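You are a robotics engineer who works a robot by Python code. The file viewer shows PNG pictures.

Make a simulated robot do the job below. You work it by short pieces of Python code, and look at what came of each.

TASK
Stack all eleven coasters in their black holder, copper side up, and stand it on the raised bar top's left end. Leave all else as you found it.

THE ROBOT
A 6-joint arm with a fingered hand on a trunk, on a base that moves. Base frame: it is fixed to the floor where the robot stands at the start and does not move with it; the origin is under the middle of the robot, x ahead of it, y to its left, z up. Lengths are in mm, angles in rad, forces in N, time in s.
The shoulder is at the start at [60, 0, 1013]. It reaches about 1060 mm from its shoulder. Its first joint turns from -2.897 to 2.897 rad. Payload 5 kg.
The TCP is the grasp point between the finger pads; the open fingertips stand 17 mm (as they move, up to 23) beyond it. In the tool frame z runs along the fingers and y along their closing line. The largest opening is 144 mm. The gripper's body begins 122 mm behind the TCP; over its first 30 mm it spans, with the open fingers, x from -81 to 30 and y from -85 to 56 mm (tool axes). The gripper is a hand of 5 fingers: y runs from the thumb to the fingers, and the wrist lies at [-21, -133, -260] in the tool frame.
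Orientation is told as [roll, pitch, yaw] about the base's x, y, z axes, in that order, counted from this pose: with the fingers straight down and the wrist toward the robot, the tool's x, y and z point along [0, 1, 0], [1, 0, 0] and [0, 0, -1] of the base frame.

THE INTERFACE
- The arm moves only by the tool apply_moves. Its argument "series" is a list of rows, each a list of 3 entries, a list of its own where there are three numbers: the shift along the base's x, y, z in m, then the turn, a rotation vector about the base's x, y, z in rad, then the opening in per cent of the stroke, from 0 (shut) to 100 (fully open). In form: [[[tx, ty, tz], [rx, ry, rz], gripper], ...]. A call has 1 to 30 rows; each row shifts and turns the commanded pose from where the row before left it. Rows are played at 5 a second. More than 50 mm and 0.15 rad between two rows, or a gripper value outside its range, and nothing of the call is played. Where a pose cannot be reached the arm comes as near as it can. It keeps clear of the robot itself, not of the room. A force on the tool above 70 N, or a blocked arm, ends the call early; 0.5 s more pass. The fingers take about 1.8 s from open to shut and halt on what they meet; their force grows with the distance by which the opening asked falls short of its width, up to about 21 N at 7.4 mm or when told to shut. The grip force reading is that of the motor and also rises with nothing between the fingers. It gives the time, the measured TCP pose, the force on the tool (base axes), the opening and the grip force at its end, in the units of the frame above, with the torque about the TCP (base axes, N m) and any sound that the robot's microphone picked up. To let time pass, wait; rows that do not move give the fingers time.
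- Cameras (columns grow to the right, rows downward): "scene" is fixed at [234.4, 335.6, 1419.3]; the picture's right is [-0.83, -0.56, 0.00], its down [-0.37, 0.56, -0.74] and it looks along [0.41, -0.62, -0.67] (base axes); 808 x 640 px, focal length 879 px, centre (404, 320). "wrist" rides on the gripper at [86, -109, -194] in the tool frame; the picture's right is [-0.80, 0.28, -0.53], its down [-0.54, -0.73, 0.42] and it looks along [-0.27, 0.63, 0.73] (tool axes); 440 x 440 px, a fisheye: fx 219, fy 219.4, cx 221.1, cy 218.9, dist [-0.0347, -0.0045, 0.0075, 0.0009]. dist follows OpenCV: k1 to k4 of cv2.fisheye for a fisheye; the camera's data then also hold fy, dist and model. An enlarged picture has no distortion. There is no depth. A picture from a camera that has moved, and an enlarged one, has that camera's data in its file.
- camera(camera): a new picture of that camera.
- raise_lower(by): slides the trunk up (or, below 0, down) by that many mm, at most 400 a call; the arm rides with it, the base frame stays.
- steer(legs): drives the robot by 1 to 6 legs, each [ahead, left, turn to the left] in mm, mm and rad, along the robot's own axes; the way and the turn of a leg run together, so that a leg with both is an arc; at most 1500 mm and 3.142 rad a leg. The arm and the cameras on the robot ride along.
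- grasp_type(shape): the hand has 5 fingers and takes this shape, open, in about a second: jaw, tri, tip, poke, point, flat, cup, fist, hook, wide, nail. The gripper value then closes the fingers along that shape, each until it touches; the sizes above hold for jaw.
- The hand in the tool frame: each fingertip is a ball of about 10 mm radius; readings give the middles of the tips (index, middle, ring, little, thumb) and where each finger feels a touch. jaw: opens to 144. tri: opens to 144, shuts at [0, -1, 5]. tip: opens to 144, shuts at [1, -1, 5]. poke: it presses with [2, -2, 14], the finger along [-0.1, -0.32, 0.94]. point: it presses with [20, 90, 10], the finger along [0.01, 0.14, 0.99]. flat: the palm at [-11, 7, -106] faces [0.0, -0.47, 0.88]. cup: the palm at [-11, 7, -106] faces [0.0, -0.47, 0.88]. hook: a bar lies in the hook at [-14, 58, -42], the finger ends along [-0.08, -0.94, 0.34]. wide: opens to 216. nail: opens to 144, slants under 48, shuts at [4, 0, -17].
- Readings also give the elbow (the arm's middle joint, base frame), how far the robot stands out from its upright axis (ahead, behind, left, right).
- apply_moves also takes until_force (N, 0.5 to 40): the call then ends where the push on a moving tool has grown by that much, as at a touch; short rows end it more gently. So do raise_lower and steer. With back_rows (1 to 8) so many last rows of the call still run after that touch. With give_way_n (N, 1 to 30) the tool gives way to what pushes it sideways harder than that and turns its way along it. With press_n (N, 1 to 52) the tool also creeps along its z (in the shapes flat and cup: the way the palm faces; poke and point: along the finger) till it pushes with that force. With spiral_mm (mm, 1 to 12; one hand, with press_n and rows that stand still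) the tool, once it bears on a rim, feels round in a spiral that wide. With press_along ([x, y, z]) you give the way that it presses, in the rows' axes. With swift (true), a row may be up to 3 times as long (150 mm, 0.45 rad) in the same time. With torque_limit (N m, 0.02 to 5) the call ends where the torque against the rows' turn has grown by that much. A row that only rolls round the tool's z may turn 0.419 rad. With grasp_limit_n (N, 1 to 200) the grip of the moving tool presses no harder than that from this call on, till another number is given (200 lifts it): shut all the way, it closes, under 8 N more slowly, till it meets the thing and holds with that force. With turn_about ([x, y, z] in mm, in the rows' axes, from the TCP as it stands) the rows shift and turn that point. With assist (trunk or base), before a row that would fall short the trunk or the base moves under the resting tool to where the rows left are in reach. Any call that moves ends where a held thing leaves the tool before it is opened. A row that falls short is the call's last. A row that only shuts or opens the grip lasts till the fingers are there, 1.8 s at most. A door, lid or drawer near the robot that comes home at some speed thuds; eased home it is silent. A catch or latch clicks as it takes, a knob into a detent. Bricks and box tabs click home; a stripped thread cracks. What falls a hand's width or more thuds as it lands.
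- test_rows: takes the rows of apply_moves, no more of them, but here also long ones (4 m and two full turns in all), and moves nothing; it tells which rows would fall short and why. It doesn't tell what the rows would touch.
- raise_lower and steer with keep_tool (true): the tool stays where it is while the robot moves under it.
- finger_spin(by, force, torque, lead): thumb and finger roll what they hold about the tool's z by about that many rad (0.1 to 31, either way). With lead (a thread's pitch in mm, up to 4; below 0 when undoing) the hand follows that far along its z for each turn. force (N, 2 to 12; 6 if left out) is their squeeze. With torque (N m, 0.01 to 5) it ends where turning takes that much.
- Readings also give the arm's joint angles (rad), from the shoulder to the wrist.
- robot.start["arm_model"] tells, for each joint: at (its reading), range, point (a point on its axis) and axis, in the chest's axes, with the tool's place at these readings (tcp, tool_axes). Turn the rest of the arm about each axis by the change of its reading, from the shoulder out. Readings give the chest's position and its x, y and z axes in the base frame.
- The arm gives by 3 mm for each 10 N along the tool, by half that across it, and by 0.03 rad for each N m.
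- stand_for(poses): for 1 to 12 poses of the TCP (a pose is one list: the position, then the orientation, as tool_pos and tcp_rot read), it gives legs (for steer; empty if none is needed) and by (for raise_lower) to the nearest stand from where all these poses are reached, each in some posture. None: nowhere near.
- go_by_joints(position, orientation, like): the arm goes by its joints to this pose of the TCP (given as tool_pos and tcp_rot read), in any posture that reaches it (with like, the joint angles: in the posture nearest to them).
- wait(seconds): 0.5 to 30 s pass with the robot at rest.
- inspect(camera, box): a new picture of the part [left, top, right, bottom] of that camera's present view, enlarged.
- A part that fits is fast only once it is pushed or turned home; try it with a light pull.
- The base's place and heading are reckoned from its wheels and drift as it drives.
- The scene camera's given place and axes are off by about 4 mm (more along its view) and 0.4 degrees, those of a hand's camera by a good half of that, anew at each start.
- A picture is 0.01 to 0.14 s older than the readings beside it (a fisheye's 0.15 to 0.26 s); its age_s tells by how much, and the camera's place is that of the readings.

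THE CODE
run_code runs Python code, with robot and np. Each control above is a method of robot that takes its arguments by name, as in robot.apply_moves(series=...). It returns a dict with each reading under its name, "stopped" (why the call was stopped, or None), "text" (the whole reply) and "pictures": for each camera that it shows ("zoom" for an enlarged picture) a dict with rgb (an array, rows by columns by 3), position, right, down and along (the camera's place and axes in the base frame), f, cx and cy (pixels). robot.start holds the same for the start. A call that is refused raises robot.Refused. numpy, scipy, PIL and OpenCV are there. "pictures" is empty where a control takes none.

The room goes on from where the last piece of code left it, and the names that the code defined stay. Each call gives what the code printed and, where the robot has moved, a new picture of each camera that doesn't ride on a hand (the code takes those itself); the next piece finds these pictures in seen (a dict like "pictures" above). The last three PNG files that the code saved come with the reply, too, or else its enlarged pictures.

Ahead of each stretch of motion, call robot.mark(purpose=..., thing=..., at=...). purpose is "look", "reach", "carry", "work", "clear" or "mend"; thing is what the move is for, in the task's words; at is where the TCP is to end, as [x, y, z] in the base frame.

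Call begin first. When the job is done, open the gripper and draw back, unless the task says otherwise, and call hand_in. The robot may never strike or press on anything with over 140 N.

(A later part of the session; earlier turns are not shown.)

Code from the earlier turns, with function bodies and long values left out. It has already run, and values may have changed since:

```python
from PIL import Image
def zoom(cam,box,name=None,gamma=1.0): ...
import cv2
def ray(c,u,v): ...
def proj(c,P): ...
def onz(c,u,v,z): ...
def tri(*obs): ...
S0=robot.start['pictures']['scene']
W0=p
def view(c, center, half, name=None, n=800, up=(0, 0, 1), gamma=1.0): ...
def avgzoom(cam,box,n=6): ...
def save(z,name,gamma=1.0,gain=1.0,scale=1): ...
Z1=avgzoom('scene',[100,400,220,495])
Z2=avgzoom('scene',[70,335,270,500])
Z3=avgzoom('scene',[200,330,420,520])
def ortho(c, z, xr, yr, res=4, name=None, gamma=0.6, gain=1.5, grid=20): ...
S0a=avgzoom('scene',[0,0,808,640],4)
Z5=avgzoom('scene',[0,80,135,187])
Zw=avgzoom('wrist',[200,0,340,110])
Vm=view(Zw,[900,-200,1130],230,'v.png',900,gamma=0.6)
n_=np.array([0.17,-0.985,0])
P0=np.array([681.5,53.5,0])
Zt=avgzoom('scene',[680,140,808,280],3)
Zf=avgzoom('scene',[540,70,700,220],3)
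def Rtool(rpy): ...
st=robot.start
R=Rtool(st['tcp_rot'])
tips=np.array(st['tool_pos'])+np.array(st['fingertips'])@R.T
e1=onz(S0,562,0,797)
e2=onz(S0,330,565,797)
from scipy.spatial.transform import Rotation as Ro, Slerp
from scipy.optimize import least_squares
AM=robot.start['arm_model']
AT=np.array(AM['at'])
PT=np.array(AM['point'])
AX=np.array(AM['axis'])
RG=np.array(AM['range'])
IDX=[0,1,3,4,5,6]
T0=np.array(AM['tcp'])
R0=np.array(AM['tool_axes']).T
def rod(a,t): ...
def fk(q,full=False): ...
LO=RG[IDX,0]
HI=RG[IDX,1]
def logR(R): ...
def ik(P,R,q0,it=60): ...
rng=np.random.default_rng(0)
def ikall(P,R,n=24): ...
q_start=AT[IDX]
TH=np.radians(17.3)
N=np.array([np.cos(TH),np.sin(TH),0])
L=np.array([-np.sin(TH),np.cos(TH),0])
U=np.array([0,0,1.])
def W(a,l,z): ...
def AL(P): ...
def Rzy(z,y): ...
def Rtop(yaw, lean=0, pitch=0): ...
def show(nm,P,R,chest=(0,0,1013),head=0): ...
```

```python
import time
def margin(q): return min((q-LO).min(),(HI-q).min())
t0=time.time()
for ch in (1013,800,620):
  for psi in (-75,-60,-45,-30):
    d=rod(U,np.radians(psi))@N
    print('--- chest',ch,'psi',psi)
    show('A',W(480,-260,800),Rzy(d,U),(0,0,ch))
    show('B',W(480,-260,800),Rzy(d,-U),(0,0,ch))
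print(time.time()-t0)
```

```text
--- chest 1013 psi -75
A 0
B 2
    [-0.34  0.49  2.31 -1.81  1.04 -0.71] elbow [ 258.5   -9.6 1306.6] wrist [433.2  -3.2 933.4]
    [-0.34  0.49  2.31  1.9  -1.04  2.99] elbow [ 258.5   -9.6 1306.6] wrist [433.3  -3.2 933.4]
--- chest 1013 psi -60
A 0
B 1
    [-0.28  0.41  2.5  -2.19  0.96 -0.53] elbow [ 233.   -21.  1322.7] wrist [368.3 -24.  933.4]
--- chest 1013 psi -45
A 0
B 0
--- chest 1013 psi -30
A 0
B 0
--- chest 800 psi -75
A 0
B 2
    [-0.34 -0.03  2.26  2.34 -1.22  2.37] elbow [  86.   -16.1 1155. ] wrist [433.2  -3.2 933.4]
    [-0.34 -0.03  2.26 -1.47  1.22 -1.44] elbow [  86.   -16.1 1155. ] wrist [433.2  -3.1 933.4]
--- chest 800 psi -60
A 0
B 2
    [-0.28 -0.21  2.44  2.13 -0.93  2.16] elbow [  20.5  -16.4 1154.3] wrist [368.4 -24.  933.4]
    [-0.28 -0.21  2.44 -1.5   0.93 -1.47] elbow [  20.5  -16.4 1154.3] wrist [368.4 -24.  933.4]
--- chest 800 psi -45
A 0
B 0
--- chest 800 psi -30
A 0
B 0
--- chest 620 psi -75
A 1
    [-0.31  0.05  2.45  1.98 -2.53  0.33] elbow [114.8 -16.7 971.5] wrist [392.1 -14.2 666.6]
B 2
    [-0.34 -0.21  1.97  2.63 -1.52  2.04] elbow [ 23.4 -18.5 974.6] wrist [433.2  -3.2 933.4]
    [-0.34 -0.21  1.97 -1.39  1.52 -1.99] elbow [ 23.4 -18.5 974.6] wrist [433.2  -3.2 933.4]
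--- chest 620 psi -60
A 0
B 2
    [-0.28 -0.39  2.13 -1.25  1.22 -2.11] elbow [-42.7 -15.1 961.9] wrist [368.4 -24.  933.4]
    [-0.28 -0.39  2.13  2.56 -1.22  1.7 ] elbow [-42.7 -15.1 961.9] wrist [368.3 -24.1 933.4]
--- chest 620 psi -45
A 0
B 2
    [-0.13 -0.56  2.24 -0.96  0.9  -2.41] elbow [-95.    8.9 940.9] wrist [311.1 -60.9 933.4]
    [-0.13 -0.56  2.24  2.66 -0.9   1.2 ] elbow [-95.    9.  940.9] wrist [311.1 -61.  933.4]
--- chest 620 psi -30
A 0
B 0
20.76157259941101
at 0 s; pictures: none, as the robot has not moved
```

```python
Za=avgzoom('wrist',[0,0,110,110],3);Zb=avgzoom('wrist',[80,0,200,60],3);Zc=avgzoom('wrist',[0,60,80,140],3)
for z,n in ((Za,'z1.png'),(Zb,'z2.png'),(Zc,'z3.png')):
    save(z,n,0.6,1.2,2);print(z['f'],z['cx'],z['cy'],z['rgb'].shape)
    for u,v in ((0,0),(0,439),(439,0)):
        o,d=ray(z,u,v);print('   ',AL(d*100), AL(onz(z,u,v,1022)))
```

```text
288.0 617.5 617.5 (440, 440, 3)
    [ 71.2  63.3 -30.4] [ 518.3  -27.8 1022. ]
    [ 39.7  63.7 -66.1] [ 279.4 -181.  1022. ]
    [95.2 30.  -6.4] [2229.4  326.4 1022. ]
217.5 466.2 466.2 (440, 440, 3)
    [ 71.2  63.3 -30.4] [ 518.2  -27.9 1022. ]
    [ 23.2  59.4 -77. ] [ 238.2 -207.5 1022. ]
    [99.  13.3  4.5] [-2823.4  -718.8  1022. ]
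260.7 558.9 558.9 (440, 440, 3)
    [ 71.2  63.3 -30.4] [ 518.3  -27.8 1022. ]
    [ 34.7  62.6 -69.8] [ 265.  -190.2 1022. ]
    [96.8 24.8 -3. ] [4646.3  826.2 1022. ]
at 0 s; pictures: z1.png, z2.png, z3.png
```

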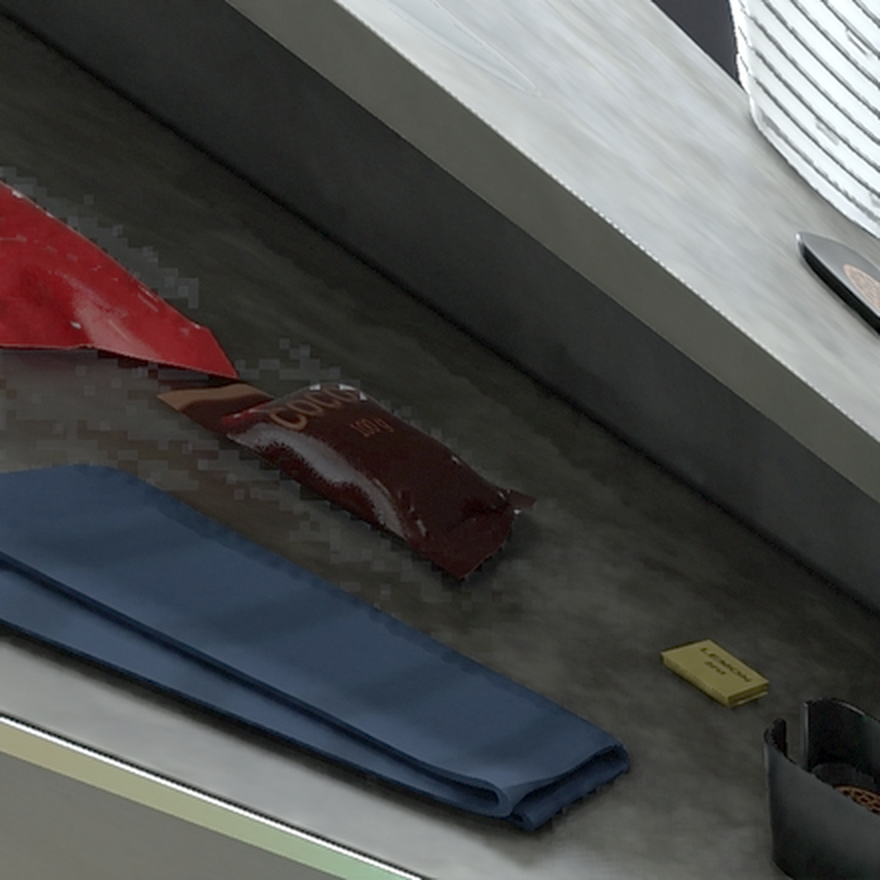

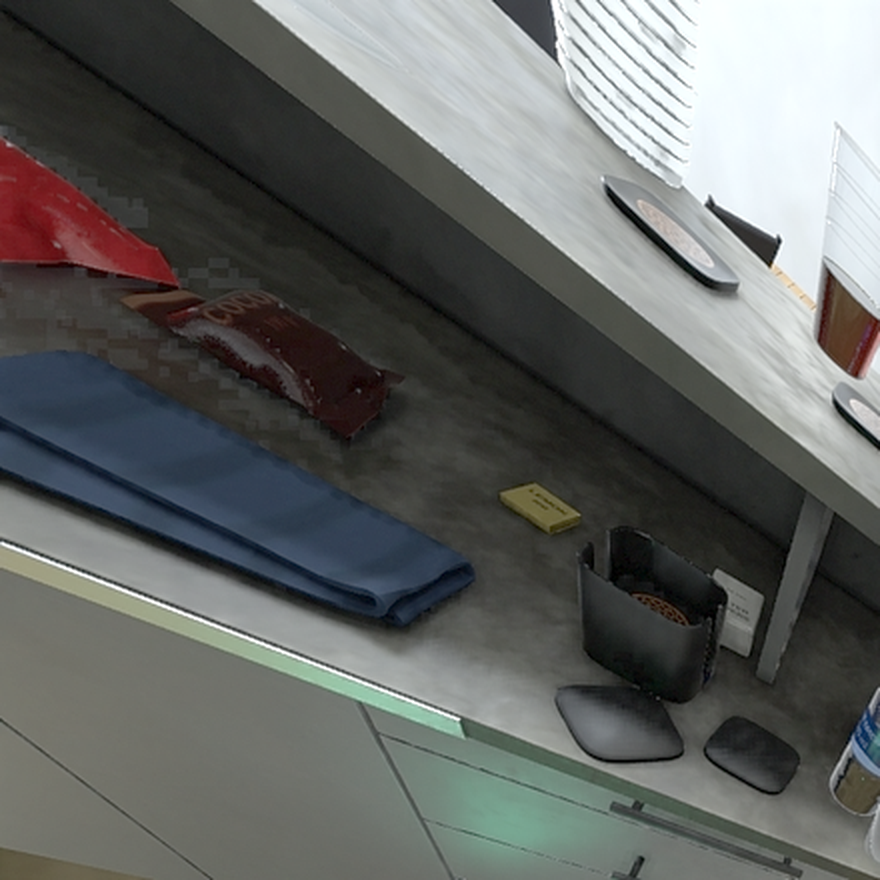

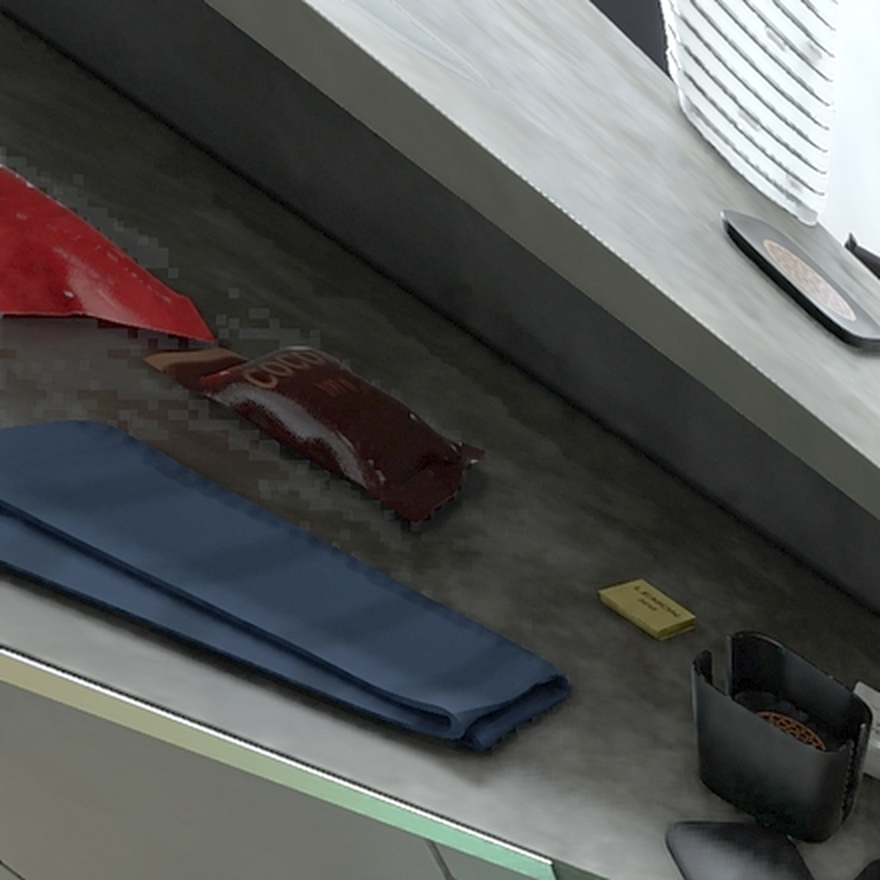

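```python
Zh=avgzoom('scene',[550,0,808,204],2);save(Zh,'z1.png',0.8)
Ptcp=np.array(st['tool_pos']);Rt=Rtool(st['tcp_rot'])
def toolplane(c,u,v,x,P=Ptcp,R=Rt):
    o,d=ray(c,u,v);o=R.T@(o-P);d=R.T@d;return (o+d*(x-o[0])/d[0]).round(0)
for nm,(u,v,x) in dict(tip=(576,201,9),DIP=(583,186,12),PIP=(599,160,12),MCP=(634,100,12),midPIP=(586,130,-12),midMCP=(640,82,-14),back1=(660,57,-20),back2=(700,43,-20),back3=(790,22,-20),thumbtip=(759,257,0),thumbIP=(757,228,3),thumbMCP=(752,180,5),thumbbase=(745,98,10)).items():
    print(nm,toolplane(S0,u+7,v,x))
```

```text
tip [ 9. 84.  7.]
DIP [ 12.  78. -13.]
PIP [ 12.  68. -44.]
MCP [  12.   47. -108.]
midPIP [-12.  93. -54.]
midMCP [ -14.   54. -111.]
back1 [ -20.   43. -134.]
back2 [ -20.   14. -153.]
back3 [ -20.  -47. -185.]
thumbtip [  0. -82.   6.]
thumbIP [  3. -74. -23.]
thumbMCP [  5. -58. -65.]
thumbbase [  10.  -36. -133.]
at 0 s; pictures: z1.png
```

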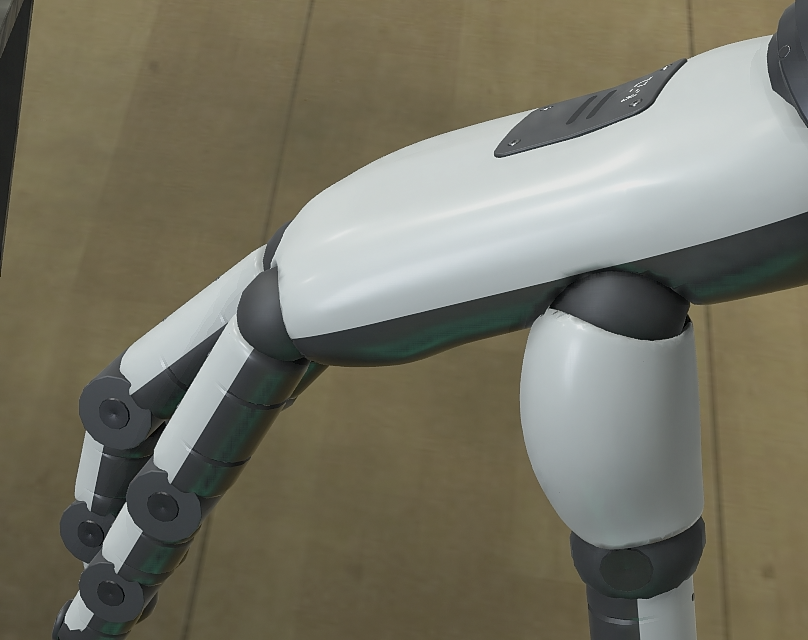

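```python
def track(keys,q,chest=(0,0,1013),head=0,verbose=True):
    Rb=rod(U,head);chest=np.array(chest,float)
    P0_,R0_=fk(q);P0_=Rb@P0_+chest;R0_=Rb@R0_
    allok=True
    for nm,P,R in keys:
        rv=logR(R@R0_.T);n=int(max(np.linalg.norm(P-P0_)/30,np.linalg.norm(rv)/0.1))+1
        ok_=True;mm=9;m6=9;mj=0
        for s in np.arange(1,n+1)/n:
            qn,ok=ik(Rb.T@(P0_+(P-P0_)*s-chest),Rb.T@Ro.from_rotvec(rv*s).as_matrix()@R0_,q,25)
            mj=max(mj,np.abs(qn-q).max());q=qn
            ok_&=ok;mm=min(mm,margin(q));m6=min(m6,abs(q[4]))
        allok&=ok_
        if verbose: print('%-14s'%nm,'ok ' if ok_ else 'BAD',q.round(2),'margin %.2f min|q6| %.2f step %.2f'%(mm,m6,mj))
        P0_,R0_=P,R
    return q,allok
def Rn(yaw,lean=0,pitch=0): return Rtop(17.3+yaw,lean,pitch)
def Rflip(psi,roll):
    d=rod(U,np.radians(psi))@N
    return rod(d,np.radians(roll))@Rzy(d,U)
ls=-150
for sgn in (1,-1):
  print('=====',sgn)
  keys=[('c1 above',W(553,-200,900),Rn(-47,-12)),('c1',W(553,-200,820),Rn(-47,-12)),('up',W(570,-170,1080),Rn(-10,-12)),('edge',W(680,ls,1045),Rn(0,-12)),
  ('A',W(655,ls,1025),Rflip(0,0)),('roll1',W(620,ls,1060),Rflip(0,90*sgn)),('B',W(655,ls,1025),Rflip(0,179*sgn)),('back',W(600,ls,1060),Rflip(0,179*sgn)),('mid',W(620,ls,1100),Rn(-90*sgn,-45*sgn)),('top',W(680,ls,1045),Rn(0,0)),('ins',W(560,-160,860),Rn(50,0))]
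  track(keys,q_start)
```

```text
===== 1
c1 above       ok  [ 0.07 -0.04  2.26 -0.5   0.32  0.81] margin 0.24 min|q6| 0.31 step 0.32
c1             ok  [ 0.07  0.12  2.32 -1.34  0.13  1.75] margin 0.24 min|q6| 0.13 step 0.50
up             ok  [ 0.2  -0.08  1.84  0.22  1.   -0.75] margin 0.27 min|q6| 0.14 step 0.89
edge           ok  [ 0.1   0.24  1.55  0.27  1.01 -0.85] margin 0.79 min|q6| 0.99 step 0.08
A              BAD [ 0.18  0.54  2.3   1.78  2.47 -3.  ] margin 0.00 min|q6| 0.59 step 0.32
roll1          BAD [-0.31  0.02  2.57  2.86  1.46 -2.3 ] margin 0.00 min|q6| 1.46 step 0.14
B              BAD [ 0.01 -0.11  2.31  1.36  0.28  1.44] margin 0.00 min|q6| 0.04 step 1.41
back           ok  [ 0.07 -0.32  2.4   0.97  0.37  1.76] margin 0.16 min|q6| 0.30 step 0.14
mid            ok  [-0.3  -0.21  2.12 -1.28  0.9   2.23] margin 0.18 min|q6| 0.37 step 0.20
top            ok  [ 0.    0.19  1.6   0.04  0.88 -0.67] margin 0.44 min|q6| 0.45 step 0.24
ins            ok  [ 0.24  0.33  1.88  0.48  1.15 -2.2 ] margin 0.69 min|q6| 0.87 step 0.20
===== -1
c1 above       ok  [ 0.07 -0.04  2.26 -0.5   0.32  0.81] margin 0.24 min|q6| 0.31 step 0.32
c1             ok  [ 0.07  0.12  2.32 -1.34  0.13  1.75] margin 0.24 min|q6| 0.13 step 0.50
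up             ok  [ 0.2  -0.08  1.84  0.22  1.   -0.75] margin 0.27 min|q6| 0.14 step 0.89
edge           ok  [ 0.1   0.24  1.55  0.27  1.01 -0.85] margin 0.79 min|q6| 0.99 step 0.08
A              BAD [ 0.18  0.54  2.3   1.78  2.47 -3.  ] margin 0.00 min|q6| 0.59 step 0.32
roll1          BAD [ 0.4   0.01  2.24  1.23  1.63 -3.  ] margin 0.00 min|q6| 1.63 step 0.07
B              BAD [-0.14 -0.13  2.33  0.23  0.03 -3.  ] margin 0.00 min|q6| 0.03 step 0.34
back           BAD [-0.1  -0.36  2.44  0.43  0.19 -3.  ] margin 0.00 min|q6| 0.09 step 0.14
mid            BAD [ 0.29  0.08  1.74  0.55  1.55 -3.  ] margin 0.00 min|q6| 0.30 step 0.11
top            BAD [ 0.    0.19  1.6   0.04  0.88 -0.67] margin 0.00 min|q6| 0.82 step 0.16
ins            ok  [ 0.24  0.33  1.88  0.48  1.15 -2.2 ] margin 0.69 min|q6| 0.87 step 0.20
at 0 s; pictures: none, as the robot has not moved
```

```python
def show2(nm,P,R,chest=(0,0,1013),head=0):
    Rb=rod(U,head)
    S=ikall(Rb.T@(P-np.array(chest)),Rb.T@R,14)
    S.sort(key=lambda q:-q[4])
    print(nm,' | '.join(str(q.round(2)) for q in S))
for ch in (1013,880):
  for psi in (-60,-40,-20,0,20,40):
    show2('ch %d psi %d A'%(ch,psi),W(655,-150,1025),Rflip(psi,0),(0,0,ch))
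    show2('                B',W(655,-150,1025),Rflip(psi,180),(0,0,ch))
```

```text
ch 1013 psi -60 A [-0.48  0.72  2.03  2.22 -2.78  0.8 ]
                B [-0.51  0.26  1.87 -1.44  1.19 -1.57] | [-0.51  0.26  1.87  2.36 -1.19  2.22]
ch 1013 psi -40 A [-0.35  0.63  2.25  2.64  2.69  1.8 ] | [-0.35  0.63  2.25  1.78 -2.69  0.94]
                B [-0.42  0.05  2.13 -1.48  0.76 -1.56] | [-0.42  0.05  2.13  2.06 -0.76  1.98]
ch 1013 psi -20 A [-0.12  0.59  2.34  2.14  2.7   1.95] | [-0.12  0.59  2.34  1.3  -2.7   1.11]
                B [-0.24 -0.09  2.29 -1.49  0.26 -1.61] | [-0.24 -0.09  2.29  1.78 -0.26  1.66]
ch 1013 psi 0 A [ 0.13  0.61  2.29  0.73 -2.65  1.21]
                B [ 0.02 -0.11  2.31  1.35  0.3   1.45] | [ 0.02 -0.11  2.31 -1.65 -0.3  -1.54]
ch 1013 psi 20 A [0.29 0.69 2.1  1.28 2.62 2.37] | [ 0.29  0.69  2.1   0.3  -2.62  1.39]
                B [0.23 0.02 2.18 1.06 0.81 1.12] | [ 0.23  0.02  2.18 -1.66 -0.81 -1.6 ]
ch 1013 psi 40 A [0.35 0.81 1.82 0.91 2.73 2.53] | [ 0.35  0.81  1.82  0.13 -2.73  1.74]
                B [0.33 0.21 1.94 0.75 1.25 0.85] | [ 0.33  0.21  1.94 -1.7  -1.25 -1.6 ]
ch 880 psi -60 A [-0.48  0.4   2.08  1.83 -2.41  0.26]
                B [-0.51  0.15  1.68 -1.36  1.38 -1.94] | [-0.51  0.15  1.68  2.56 -1.38  1.99]
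ch 880 psi -40 A [-0.35  0.25  2.3   1.35 -2.18  0.38]
                B [-0.42 -0.08  1.94 -1.19  0.94 -2.06] | [-0.42 -0.08  1.94  2.45 -0.94  1.58]
ch 880 psi -20 A [-0.12  0.19  2.4   2.58  2.06  2.36] | [-0.12  0.19  2.41  0.83 -2.06  0.61]
                B [-0.24 -0.23  2.08 -0.68  0.52 -2.6 ] | [-0.24 -0.23  2.08  2.73 -0.52  0.81]
ch 880 psi 0 A [0.13 0.23 2.35 2.1  2.08 2.66] | [ 0.13  0.23  2.35  0.37 -2.08  0.93]
                B [ 0.02 -0.25  2.1   0.46  0.54  2.27] | [ 0.02 -0.25  2.1  -2.41 -0.54 -0.6 ]
ch 880 psi 20 A [ 0.29  0.35  2.15  0.07 -2.22  1.3 ]
                B [ 0.23 -0.12  1.98  0.69  0.99  1.5 ] | [ 0.23 -0.12  1.98 -1.92 -0.99 -1.11]
ch 880 psi 40 A [0.35 0.53 1.87 1.23 2.44 2.98] | [ 0.35  0.53  1.87 -0.03 -2.44  1.72]
                B [0.33 0.09 1.74 0.55 1.45 1.07] | [ 0.33  0.09  1.74 -1.75 -1.45 -1.23]
at 0 s; pictures: none, as the robot has not moved
```

```python
c4=onz(Zb,668/2,230/2,1028);print('c4',c4,AL(c4))
print('c3',AL(tri((S0,22,135),(W0,199.5,35))[0]))
c5=tri((S0,97,10),(Vm,436,541));print('c5',c5,AL(c5[0]))
for nm,(u,v) in dict(cupstack=(630/2,165/2),cup=(845/2,365/2),ring=(380/2,45/2)).items(): print(nm,AL(onz(Zb,u,v,1022)))
for ch in (950,1013,1100,1180):
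    print('chest',ch)
    show2(' c3',W(832,-307,1045),Rn(0,20),(0,0,ch))
    show2(' c4',W(*AL(c4)[:2],1045),Rn(0,0),(0,0,ch))
    show2(' c4r',W(*AL(c4)[:2],1045),Rn(90,20),(0,0,ch))
    show2(' c5',W(849,-481,1085),Rn(90,60),(0,0,ch))
    show2(' c2',W(589,-306,820),Rn(-9,18),(0,0,ch))
    show2(' c1',W(553,-200,820),Rn(-47,-12),(0,0,ch))
    show2(' drag',W(612,-199,870),Rn(-6,0,15),(0,0,ch))
    show2(' ins',W(560,-170,860),Rn(80,0),(0,0,ch))
```

```text
c4 [ 850.816  143.202 1028.   ] [ 854.9 -116.3 1028. ]
c3 [ 833.6 -301.5 1028.2]
c5 (array([ 942.1, -189. , 1076.7]), [1.4, 1.4]) [ 843.3 -460.6 1076.7]
cupstack [ 964.3  -52.1 1022. ]
cup [ 971.5 -254.2 1022. ]
ring [ 751.7   -0.3 1022. ]
chest 950
 c3 [ 0.03  0.85  0.46 -0.44  1.31 -0.81]
 c4 [-0.12  0.85  0.44 -0.3   1.44 -0.6 ]
 c4r 
 c5 
 c2 [ 0.17  0.2   2.02 -0.29  0.26 -0.29]
 c1 [ 0.07 -0.01  2.28 -0.57  0.27  0.91] | [ 0.07 -0.01  2.28  2.71 -0.27 -2.1 ]
 drag [ 0.17  0.03  2.19  1.32  0.34 -1.71] | [ 0.17  0.03  2.19 -1.66 -0.34  1.6 ]
 ins [ 0.22  0.44  1.55  0.08  1.72 -2.62] | [ 0.22  0.44  1.55 -2.01 -1.72  1.57]
chest 1013
 c3 [ 0.03  0.75  0.79 -0.36  1.03 -0.7 ]
 c4 [-0.12  0.74  0.79 -0.18  1.15 -0.53]
 c4r 
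 c5 
 c2 [ 0.17  0.31  2.06 -0.63  0.1   0.14] | [ 0.17  0.31  2.06  2.57 -0.1  -2.96]
 c1 [ 0.07  0.12  2.32 -1.34  0.13  1.75] | [ 0.07  0.12  2.32  1.87 -0.13 -1.33]
 drag [ 0.17  0.15  2.24  1.85  0.36 -2.28] | [ 0.17  0.15  2.24 -1.11 -0.36  1.04]
 ins [ 0.22  0.51  1.61  0.16  1.58 -2.64] | [ 0.22  0.51  1.61 -2.05 -1.58  1.44]
chest 1100
 c3 [ 0.03  0.74  1.02 -0.3   0.77 -0.59]
 c4 [-0.12  0.73  1.02 -0.08  0.89 -0.49]
 c4r 
 c5 
 c2 [ 0.17  0.49  2.07 -2.8   0.15  2.29] | [ 0.17  0.49  2.07  0.42 -0.15 -0.78]
 c1 [ 0.07  0.35  2.33  0.58 -0.27  0.05]
 drag [ 0.17  0.35  2.26 -0.6  -0.51  0.58]
 ins [ 0.22  0.64  1.65  0.25  1.41 -2.68] | [ 0.22  0.64  1.65 -2.08 -1.41  1.27]
chest 1180
 c3 [ 0.03  0.79  1.13 -0.28  0.59 -0.51]
 c4 [-0.12  0.77  1.14  0.01  0.7  -0.48]
 c4r 
 c5 
 c2 [ 0.17  0.68  2.03  0.26 -0.32 -0.53]
 c1 [ 0.07  0.58  2.29  0.41 -0.47  0.34]
 drag [ 0.17  0.57  2.22 -0.36 -0.68  0.4 ]
 ins [ 0.22  0.78  1.64  0.34  1.28 -2.72] | [ 0.22  0.78  1.64 -2.09 -1.28  1.13]
at 0 s; pictures: none, as the robot has not moved
```

```python
LAST={'r':robot.start}
def upd(r):
    LAST['r']=r;return r
def cur():
    r=LAST['r'];return np.array(r['tool_pos'],float),Rtool(r['tcp_rot'])
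def curq(): return np.array(LAST['r']['joint angles'])[IDX]
def brief(r):
    ks=['stopped','clock','tool_pos','tcp_rot','contact_force','ft_torque','width','finger_force','fingertips','joint angles','chest position']
    for k in ks: print(' ',k,r.get(k))
    for k in r:
        if k not in ks+['text','pictures','shape','elbow','trunk travel left (down, up)','robot x, y, heading','stands out','chest axes','arm_model']: print(' ',k,r[k])
    print('  AL',AL(r['tool_pos']))
robot.mark(purpose='reach',thing='black-side-up coaster next to the holder',at=[586,-22,818])
r=upd(robot.grasp_type(shape='tip'));print(r['text'])
Zh=avgzoom('scene',[560,40,808,290],2);save(Zh,'z1.png',0.8)
w=robot.camera(camera='wrist')['pictures']['wrist'];save(w,'w.png',0.7,1,2)
```

```text
clock: 0.9
tool_pos: [390.5, -327.5, 965.4]
tcp_rot: [0.0, 0.0, -0.003]
contact_force: [-0.1, -0.5, 0.8]
ft_torque: [0.01, 0.01, -0.02]
width: 140.1
finger_force: 0.1
shape: tip
fingertips: [[0.3, 75.8, 5.2], [-12.9, -5.0, -60.6], [-36.2, -10.0, -70.4], [-51.3, -11.7, -81.5], [0.8, -83.0, 3.0]]
joint angles: [1.052, -0.072, 0.0, 2.091, 0.44, 1.061, -1.737]
elbow: [65.4, -11.1, 1366.7]
trunk travel left (down, up): [-422.0, 168.0]
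robot x, y, heading: [-1.8, 0.8, -0.004]
stands out: [481.0, 319.0, 319.0, 416.0]
chest position: [0.5, -0.6, 1013.0]
chest axes: [[1.0, 0.0, -0.0002], [0.0, 1.0, 0.0004], [0.0002, -0.0004, 1.0]]
at 1 s; pictures: scene, z1.png, w.png
```

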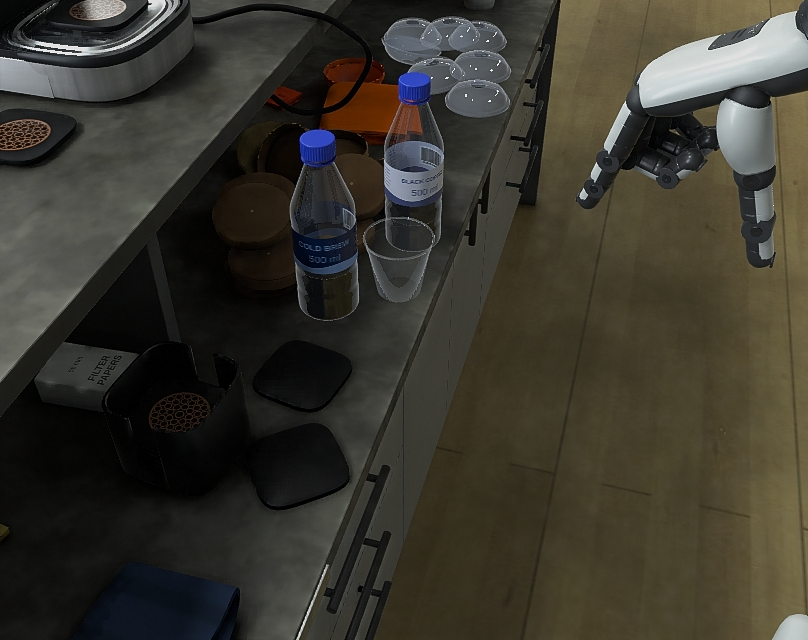

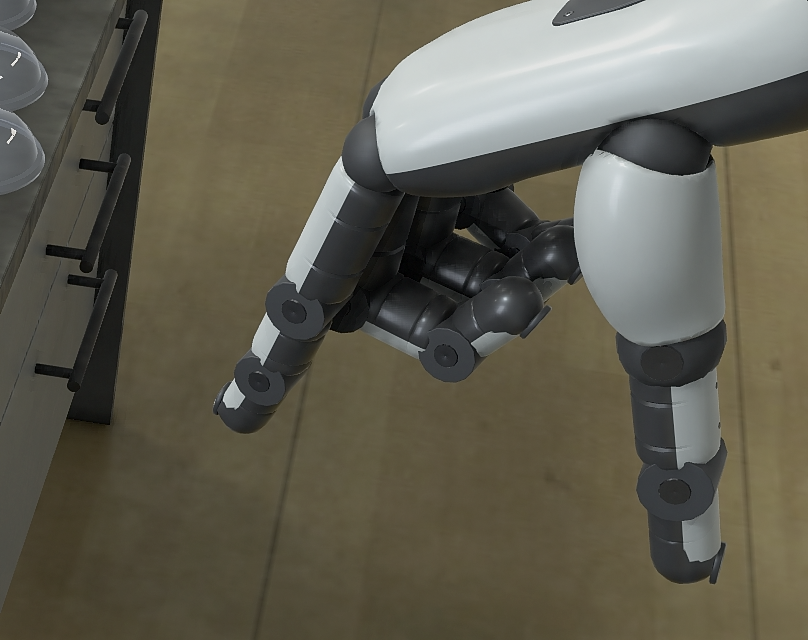

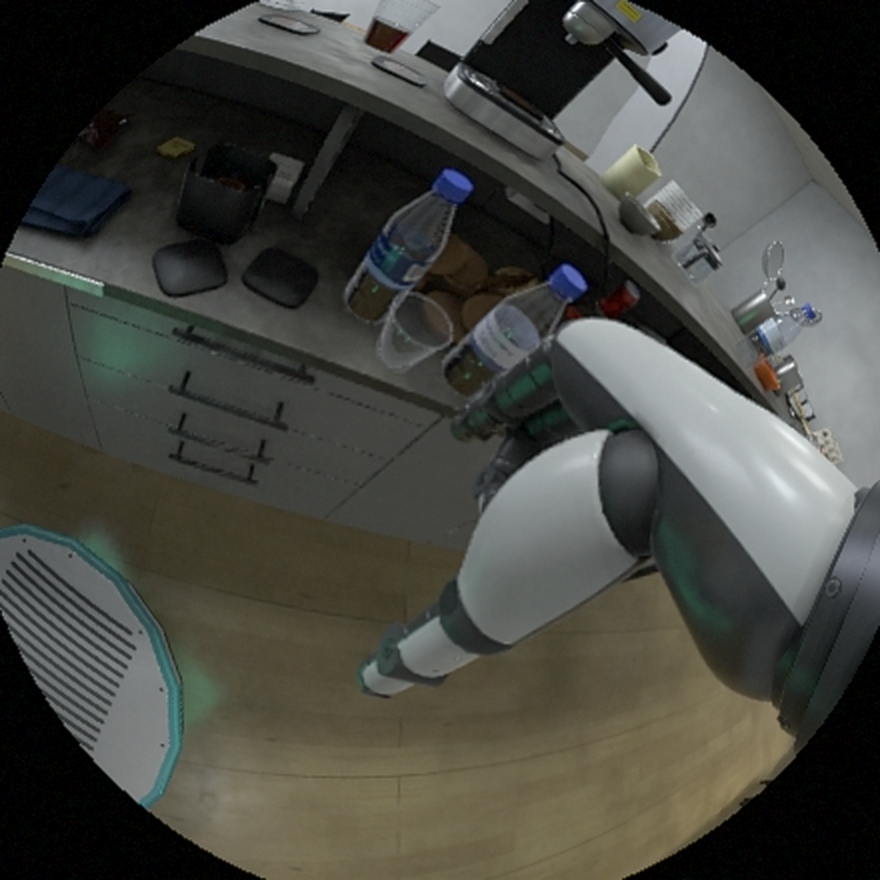

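```python
from scipy.ndimage import map_coordinates, gaussian_filter, uniform_filter1d
from scipy.spatial import ConvexHull
def rsq(w,r,n=10,ns=8):
    h=w/2-r;pts=[];nrm=[]
    for k in range(4):
        Rk=rod(U,k*np.pi/2)[:2,:2]
        for s in np.linspace(-h,h,ns,endpoint=False): pts.append(Rk@[w/2,s]);nrm.append(Rk@[1,0])
        for t in np.linspace(0,np.pi/2,n,endpoint=False): pts.append(Rk@[h+r*np.cos(t),h+r*np.sin(t)]);nrm.append(Rk@[np.cos(t),np.sin(t)])
    return np.array(pts),np.array(nrm)
def outline(x,y,yaw,z,w=83,r=22):
    p,n=rsq(w,r);Rz=rod(U,np.radians(yaw))[:2,:2]
    return np.c_[p@Rz.T+[x,y],np.full(len(p),z)],np.c_[n@Rz.T,np.zeros(len(p))]
def sil(c,x,y,yaw,ztop,w,r,t):
    P,n=outline(x,y,yaw,ztop,w,r)
    front=np.einsum('ij,ij->i',c['position']-P,n)>0
    P[front,2]-=t
    return P,n
def fitc(c,x,y,yaw,ztop,w=83,r=22,t=6,free=False,mask=None,rad=(4,2.5,1.5)):
    g=gaussian_filter(np.log(c['rgb'].astype(float).mean(2)+8),0.8)
    par=np.array([x,y,yaw,w,r],float)
    for R_ in rad:
        P,n=sil(c,*par[:3],ztop,par[3],par[4],t)
        ss=np.linspace(-R_,R_,41)
        Q=P[:,None,:]+ss[None,:,None]*n[:,None,:]
        uv=proj(c,Q.reshape(-1,3))
        v=map_coordinates(g,[uv[:,1],uv[:,0]],order=1,cval=np.nan).reshape(len(P),-1)
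        d=np.gradient(v,ss,axis=1);ok=np.isfinite(d).all(1);d=np.nan_to_num(d)
        k=d.argmax(1);wt=d.max(1);ok&=wt>0.25*np.median(wt[ok])
        if mask is not None: ok&=mask(P,n)
        E=P+ss[k][:,None]*n
        def res(pp):
            pp=np.r_[pp,par[len(pp):]]
            P2,n2=outline(*pp[:3],0,pp[3],pp[4])
            return np.einsum('ij,ij->i',(E-P2)[ok,:2],n2[ok,:2])
        s=least_squares(res,par[:5 if free else 3],loss='cauchy',f_scale=0.4)
        par[:len(s.x)]=s.x
    return par,float(np.median(np.abs(s.fun))),int(ok.sum())
def draw(c,curves,name,gamma=0.6,gain=1.5,scale=1,pts=()):
    im=(255*np.clip(gain*c['rgb']/255.,0,1)**gamma).astype(np.uint8)
    im=cv2.resize(im,None,fx=scale,fy=scale,interpolation=cv2.INTER_CUBIC)
    cols=[(255,0,0),(0,255,0),(0,160,255),(255,255,0),(255,0,255)]
    for i,P in enumerate(curves):
        for u,v in (proj(c,P)+0.5)*scale-0.5:
            if abs(u)<5000 and abs(v)<5000: cv2.circle(im,(int(round(u)),int(round(v))),1,cols[i%5],-1)
    for P,r_ in pts:
        u,v=(proj(c,P)[0]+0.5)*scale-0.5
        d=np.array(P)-c['position'];e=np.cross(d,c['down']);e/=np.linalg.norm(e);e2=np.cross(d,e);e2/=np.linalg.norm(e2)
        th=np.linspace(0,2*np.pi,40)
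        for u,v in (proj(c,np.array(P)+r_*(np.cos(th)[:,None]*e+np.sin(th)[:,None]*e2))+0.5)*scale-0.5:
            if abs(u)<5000 and abs(v)<5000: cv2.circle(im,(int(round(u)),int(round(v))),1,(0,255,255),-1)
    Image.fromarray(im).save(name)
f1=fitc(Z3,589,-23,-30,803,free=True);f2=fitc(Z3,655,-114,8,803,free=True);print(f1,f2)
draw(Z3,[sil(Z3,*f[0][:3],803,*f[0][3:],6)[0] for f in (f1,f2)],'z1.png')
Zw3=avgzoom('wrist',[65,65,175,175],4)
g1=fitc(Zw3,586,-21,-30,803,free=True);g2=fitc(Zw3,652,-111,8,803,free=True);print(g1,g2)
def tipsW(r=None):
    r=r or LAST['r'];return np.array(r['tool_pos'])+np.array(r['fingertips'])@Rtool(r['tcp_rot']).T
tp=tipsW()
draw(Zh,[],'z2.png',0.8,1,1,[(tp[0],9.5),(tp[4],11),(tp[1],9.5)])
Zw4=avgzoom('wrist',[160,180,330,360],3)
draw(Zw4,[],'z3.png',0.6,1,2,[(tp[0],9.5),(tp[4],11)])
```

```text
(array([590.111, -23.404, -32.593,  81.579,  21.397]), 0.3018104457889246, 70) (array([ 655.916, -113.914,    7.17 ,   81.53 ,   21.964]), 0.21253007957123718, 72)
(array([586.325, -19.043, -31.441,  83.073,  22.948]), 0.428141759217647, 69) (array([ 654.121, -111.248,    8.365,   82.62 ,   22.394]), 0.376037852943866, 72)
at 1 s; pictures: z1.png, z2.png, z3.png
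```

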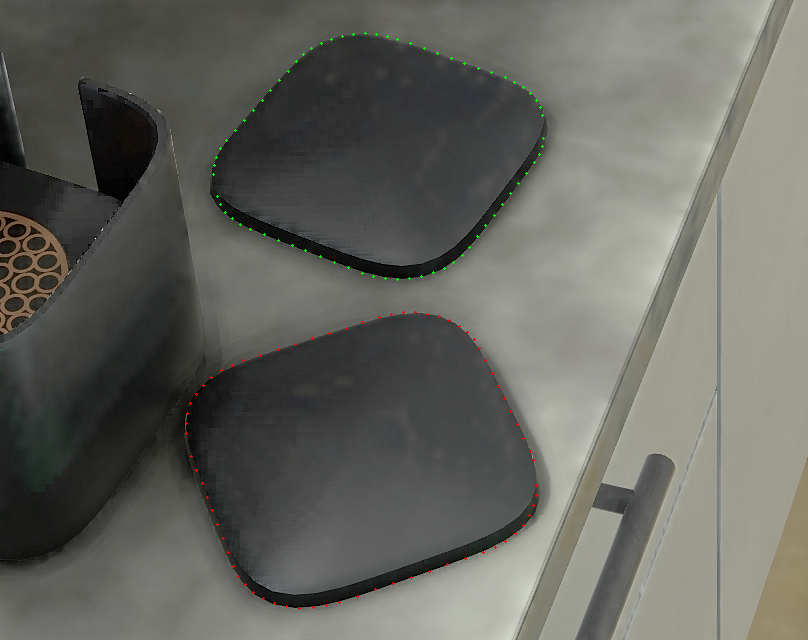

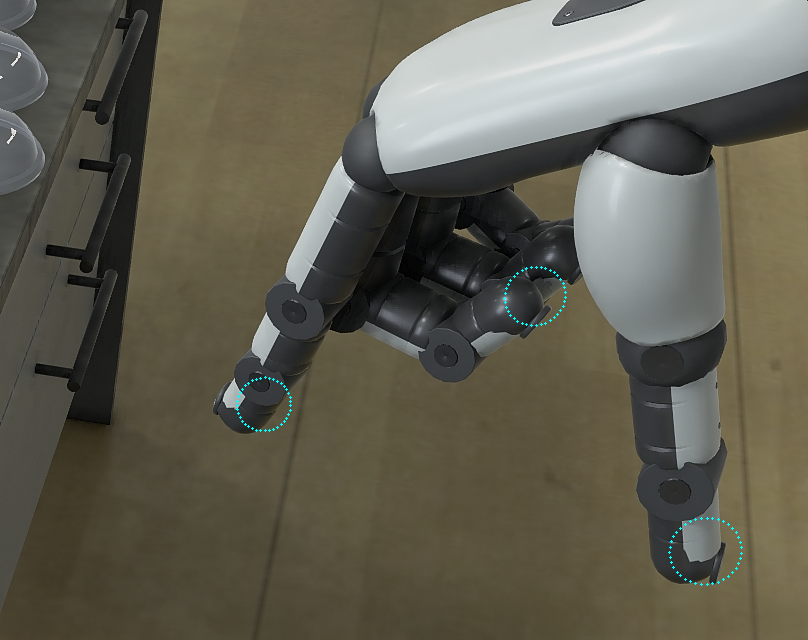

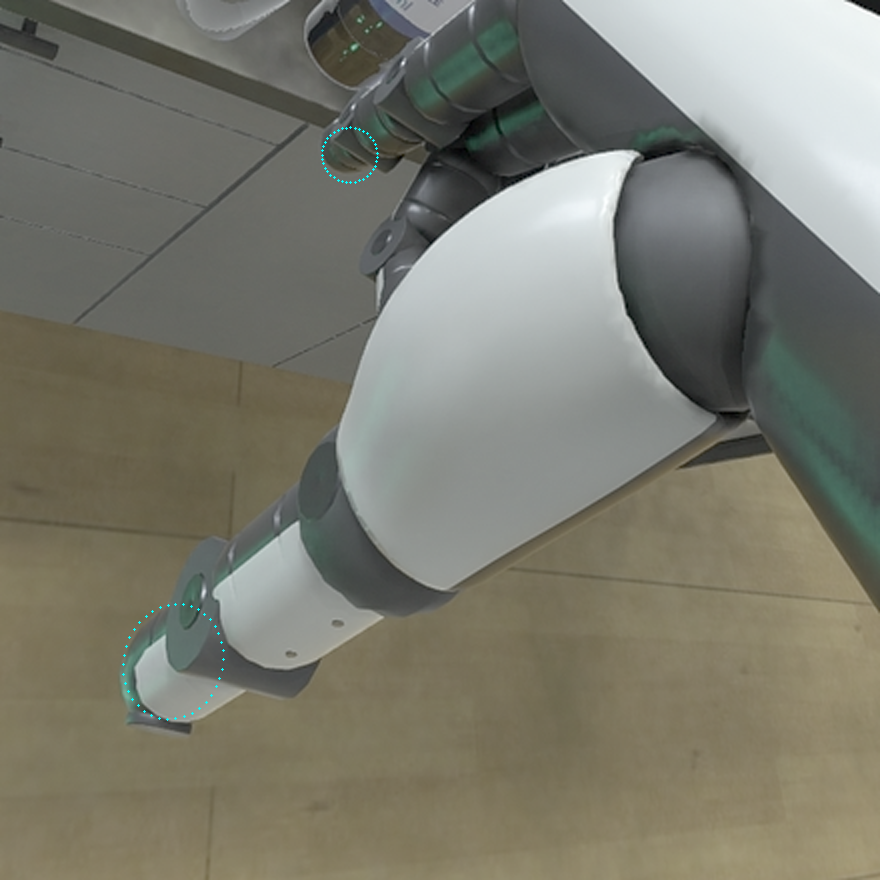

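```python
SC={'rv':np.array([0,0.008,0.0]),'dp':np.zeros(3)}  # about camera's right, down, along
def fix(c):
    c=dict(c);B=np.stack([c['right'],c['down'],c['along']],1)
    B2=B@Ro.from_rotvec(SC['rv']).as_matrix()
    c['right'],c['down'],c['along']=B2.T;c['position']=c['position']+B@SC['dp'];return c
print(proj(fix(Zh),tp[[0,4,1]]),'seen',(243,406),(683,550),(513,297))
for z in (803,807,810,813):
    a=fitc(fix(Z3),584-0.57*(z-803),-27.5+0.58*(z-803),-32,z,81,22,free=True)[0];b=fitc(Zw3,586.3-0.86*(z-803),-19-0.62*(z-803),-32,z,82,22,free=True)[0]
    a2=fitc(fix(Z3),649-0.68*(z-803),-118+0.73*(z-803),7,z,81,22,free=True)[0];b2=fitc(Zw3,654-1.05*(z-803),-111-0.36*(z-803),8,z,82,22,free=True)[0]
    print(z,a.round(1),b.round(1),a2.round(1),b2.round(1))
Zc3=avgzoom('wrist',[170,15,230,55],4);save(Zc3,'z1.png',0.7,1,2);save(Z5,'z2.png',0.7)
Zc5=avgzoom('wrist',[215,20,290,85],4);save(Zc5,'z3.png',0.7,1,2)
```

```text
[[244.725 404.519]
 [684.103 551.447]
 [514.537 297.011]] seen (243, 406) (683, 550) (513, 297)
803 [584.9 -27.1 -32.8  81.4  21.2] [586.4 -19.  -31.7  83.1  22.9] [ 650.2 -117.9    7.    81.5   22.1] [ 654.1 -111.2    8.4   82.5   22.5]
807 [582.6 -24.7 -32.9  80.9  21. ] [583.  -21.4 -32.   82.1  22.7] [ 647.5 -115.     7.1   80.9   21.9] [ 649.9 -112.7    8.4   81.6   22.2]
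810 [580.9 -23.  -32.8  80.4  20.9] [580.5 -23.3 -31.6  81.3  22.2] [ 645.5 -112.8    7.1   80.5   21.8] [ 646.9 -113.7    7.9   80.9   21.5]
813 [579.2 -21.2 -32.9  80.   20.8] [577.9 -25.1 -31.2  80.6  22. ] [ 643.4 -110.6    7.1   80.1   21.7] [ 643.7 -114.8    8.4   80.1   21.5]
at 1 s; pictures: z1.png, z2.png, z3.png
```

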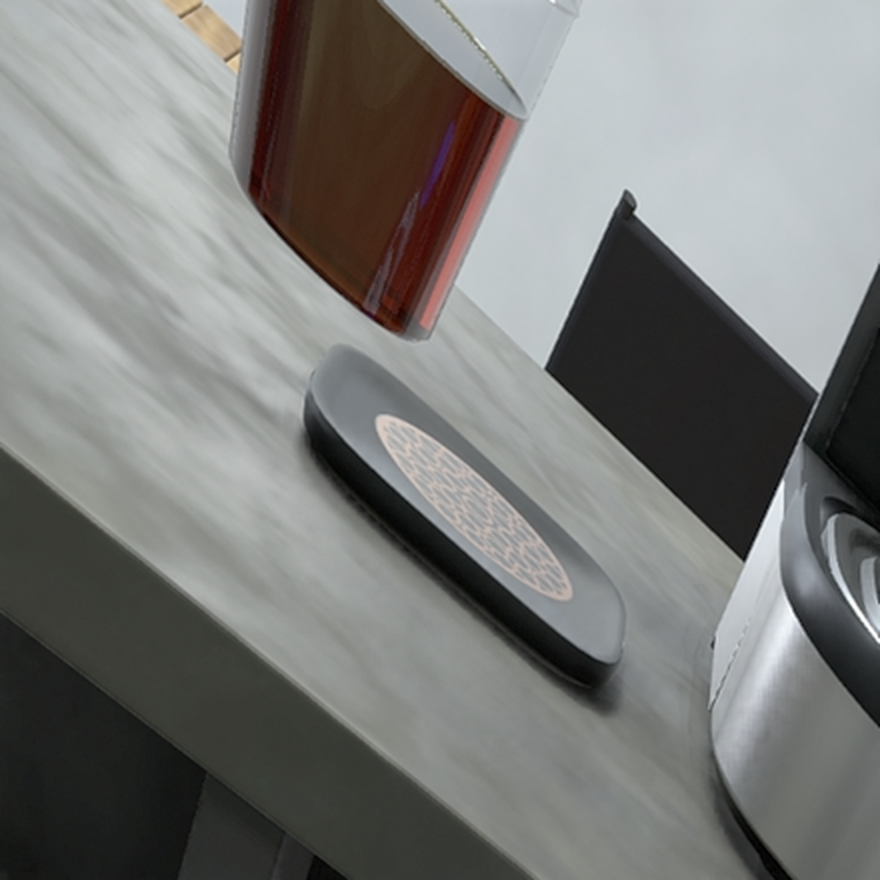

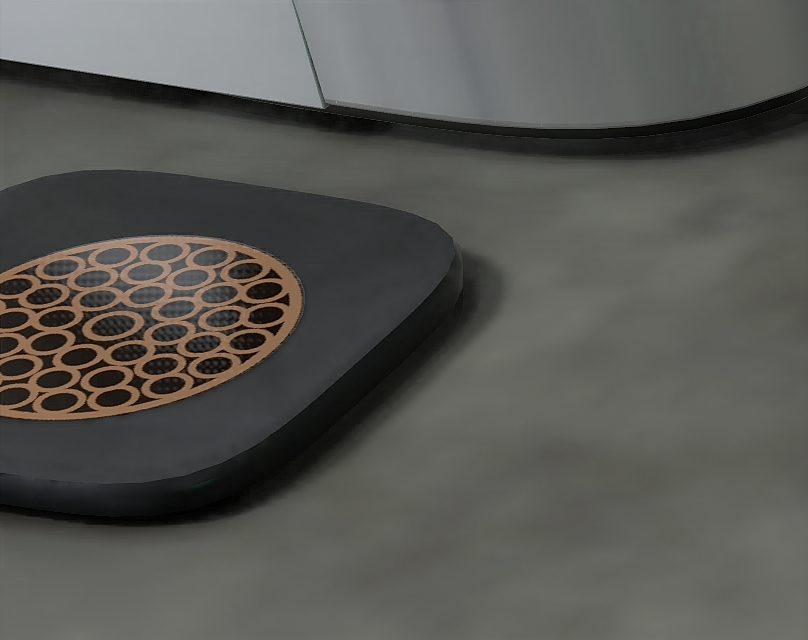

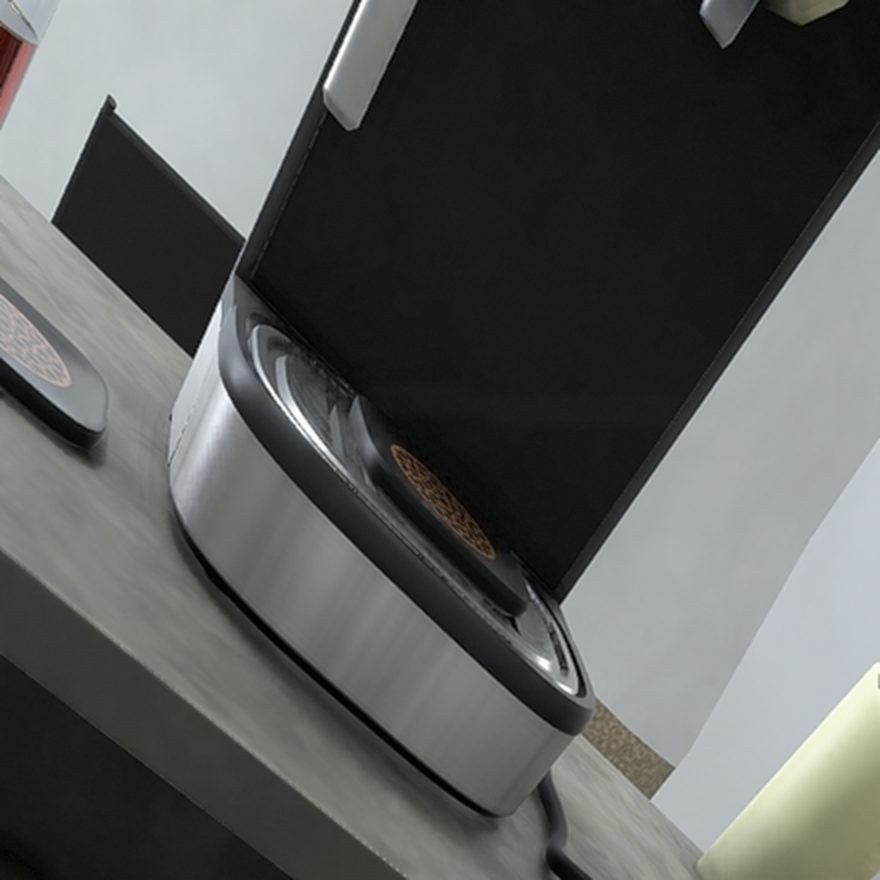

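```python
S0f=fix(S0)
c3,e=tri((fix(Z5),113,326),(Zc3,474/2,507/2));print('c3',c3,e,AL(c3))
c5,e=tri((S0f,97,10),(Zc5,443/2,502/2));print('c5',c5,e,AL(c5))
ZB=c3[2]-6
print('bar edge scene',[AL(onz(S0f,u/1.5,v/1.5,ZB)) for u,v in ((0,570),(235,305),(505,0))])
print('bar edge wrist',[AL(onz(c,u/2,v/2,ZB)) for c,u,v in ((Zc3,0,443),(Zc3,535,879),(Za,335,0),(Za,879,500))])
print('counter edge',[AL(onz(S0f,u/1.5,v/1.5,803.5)) for u,v in ((490,845),(640,480),(838,0))])
for z in (878,882,886):
    print(z,[AL(onz(fix(Z2),u,v,z)) for u,v in ((243,323),(338,360),(485,41),(575,70))])
print('holder bottom',[AL(onz(fix(Z2),u,v,803.5)) for u,v in ((295,563),(388,597))])
for nm,a,b in (('cap1',(317,140),(227,92)),('cap2',(414,82),(284,139)),('cuprim',(399,237),(209,160))):
    print(nm,AL(tri((S0f,*a),(W0,*b))[0]))
print('c1',AL([580.7,-23.1,810]),'c2',AL([646,-113.2,810]))
print('c4',AL(onz(Zb,668/2,230/2,c3[2])))
```

```text
c3 [ 880.3  -41.9 1030.6] [1.0, 1.0] [ 828.  -301.8 1030.6]
c5 [ 934.4 -192.2 1077.5] [2.3, 2.3] [ 835.  -461.4 1077.5]
bar edge scene [array([ 669.6,  -46.4, 1024.6]), array([ 668.9, -248. , 1024.6]), array([ 667.8, -668.5, 1024.6])]
bar edge wrist [array([ 668.2, -229.8, 1024.6]), array([ 669. , -338. , 1024.6]), array([ 664.7,   -1.6, 1024.6]), array([ 605.6, -192.9, 1024.6])]
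counter edge [array([ 489.8, -110.7,  803.5]), array([ 489. , -415. ,  803.5]), array([  486.1, -1297.8,   803.5])]
878 [array([ 671.3, -149. ,  878. ]), array([ 647.2, -145.4,  878. ]), array([ 661.4, -241.7,  878. ]), array([ 637.5, -238.9,  878. ])]
882 [array([ 668.8, -146. ,  882. ]), array([ 644.8, -142.5,  882. ]), array([ 659. , -238.1,  882. ]), array([ 635.2, -235.2,  882. ])]
886 [array([ 666.2, -143. ,  886. ]), array([ 642.4, -139.5,  886. ]), array([ 656.5, -234.5,  886. ]), array([ 632.9, -231.6,  886. ])]
holder bottom [array([ 672.1, -143.2,  803.5]), array([ 647.7, -140.6,  803.5])]
cap1 [ 597.3 -412.  1000. ]
cap2 [ 542.5 -546.3 1001.5]
cuprim [ 529.4 -450.5  875.8]
c1 [ 547.6 -194.7  810. ] c2 [ 583.1 -300.2  810. ]
c4 [ 841.9 -120.2 1030.6]
at 1 s; pictures: none, as the robot has not moved
```

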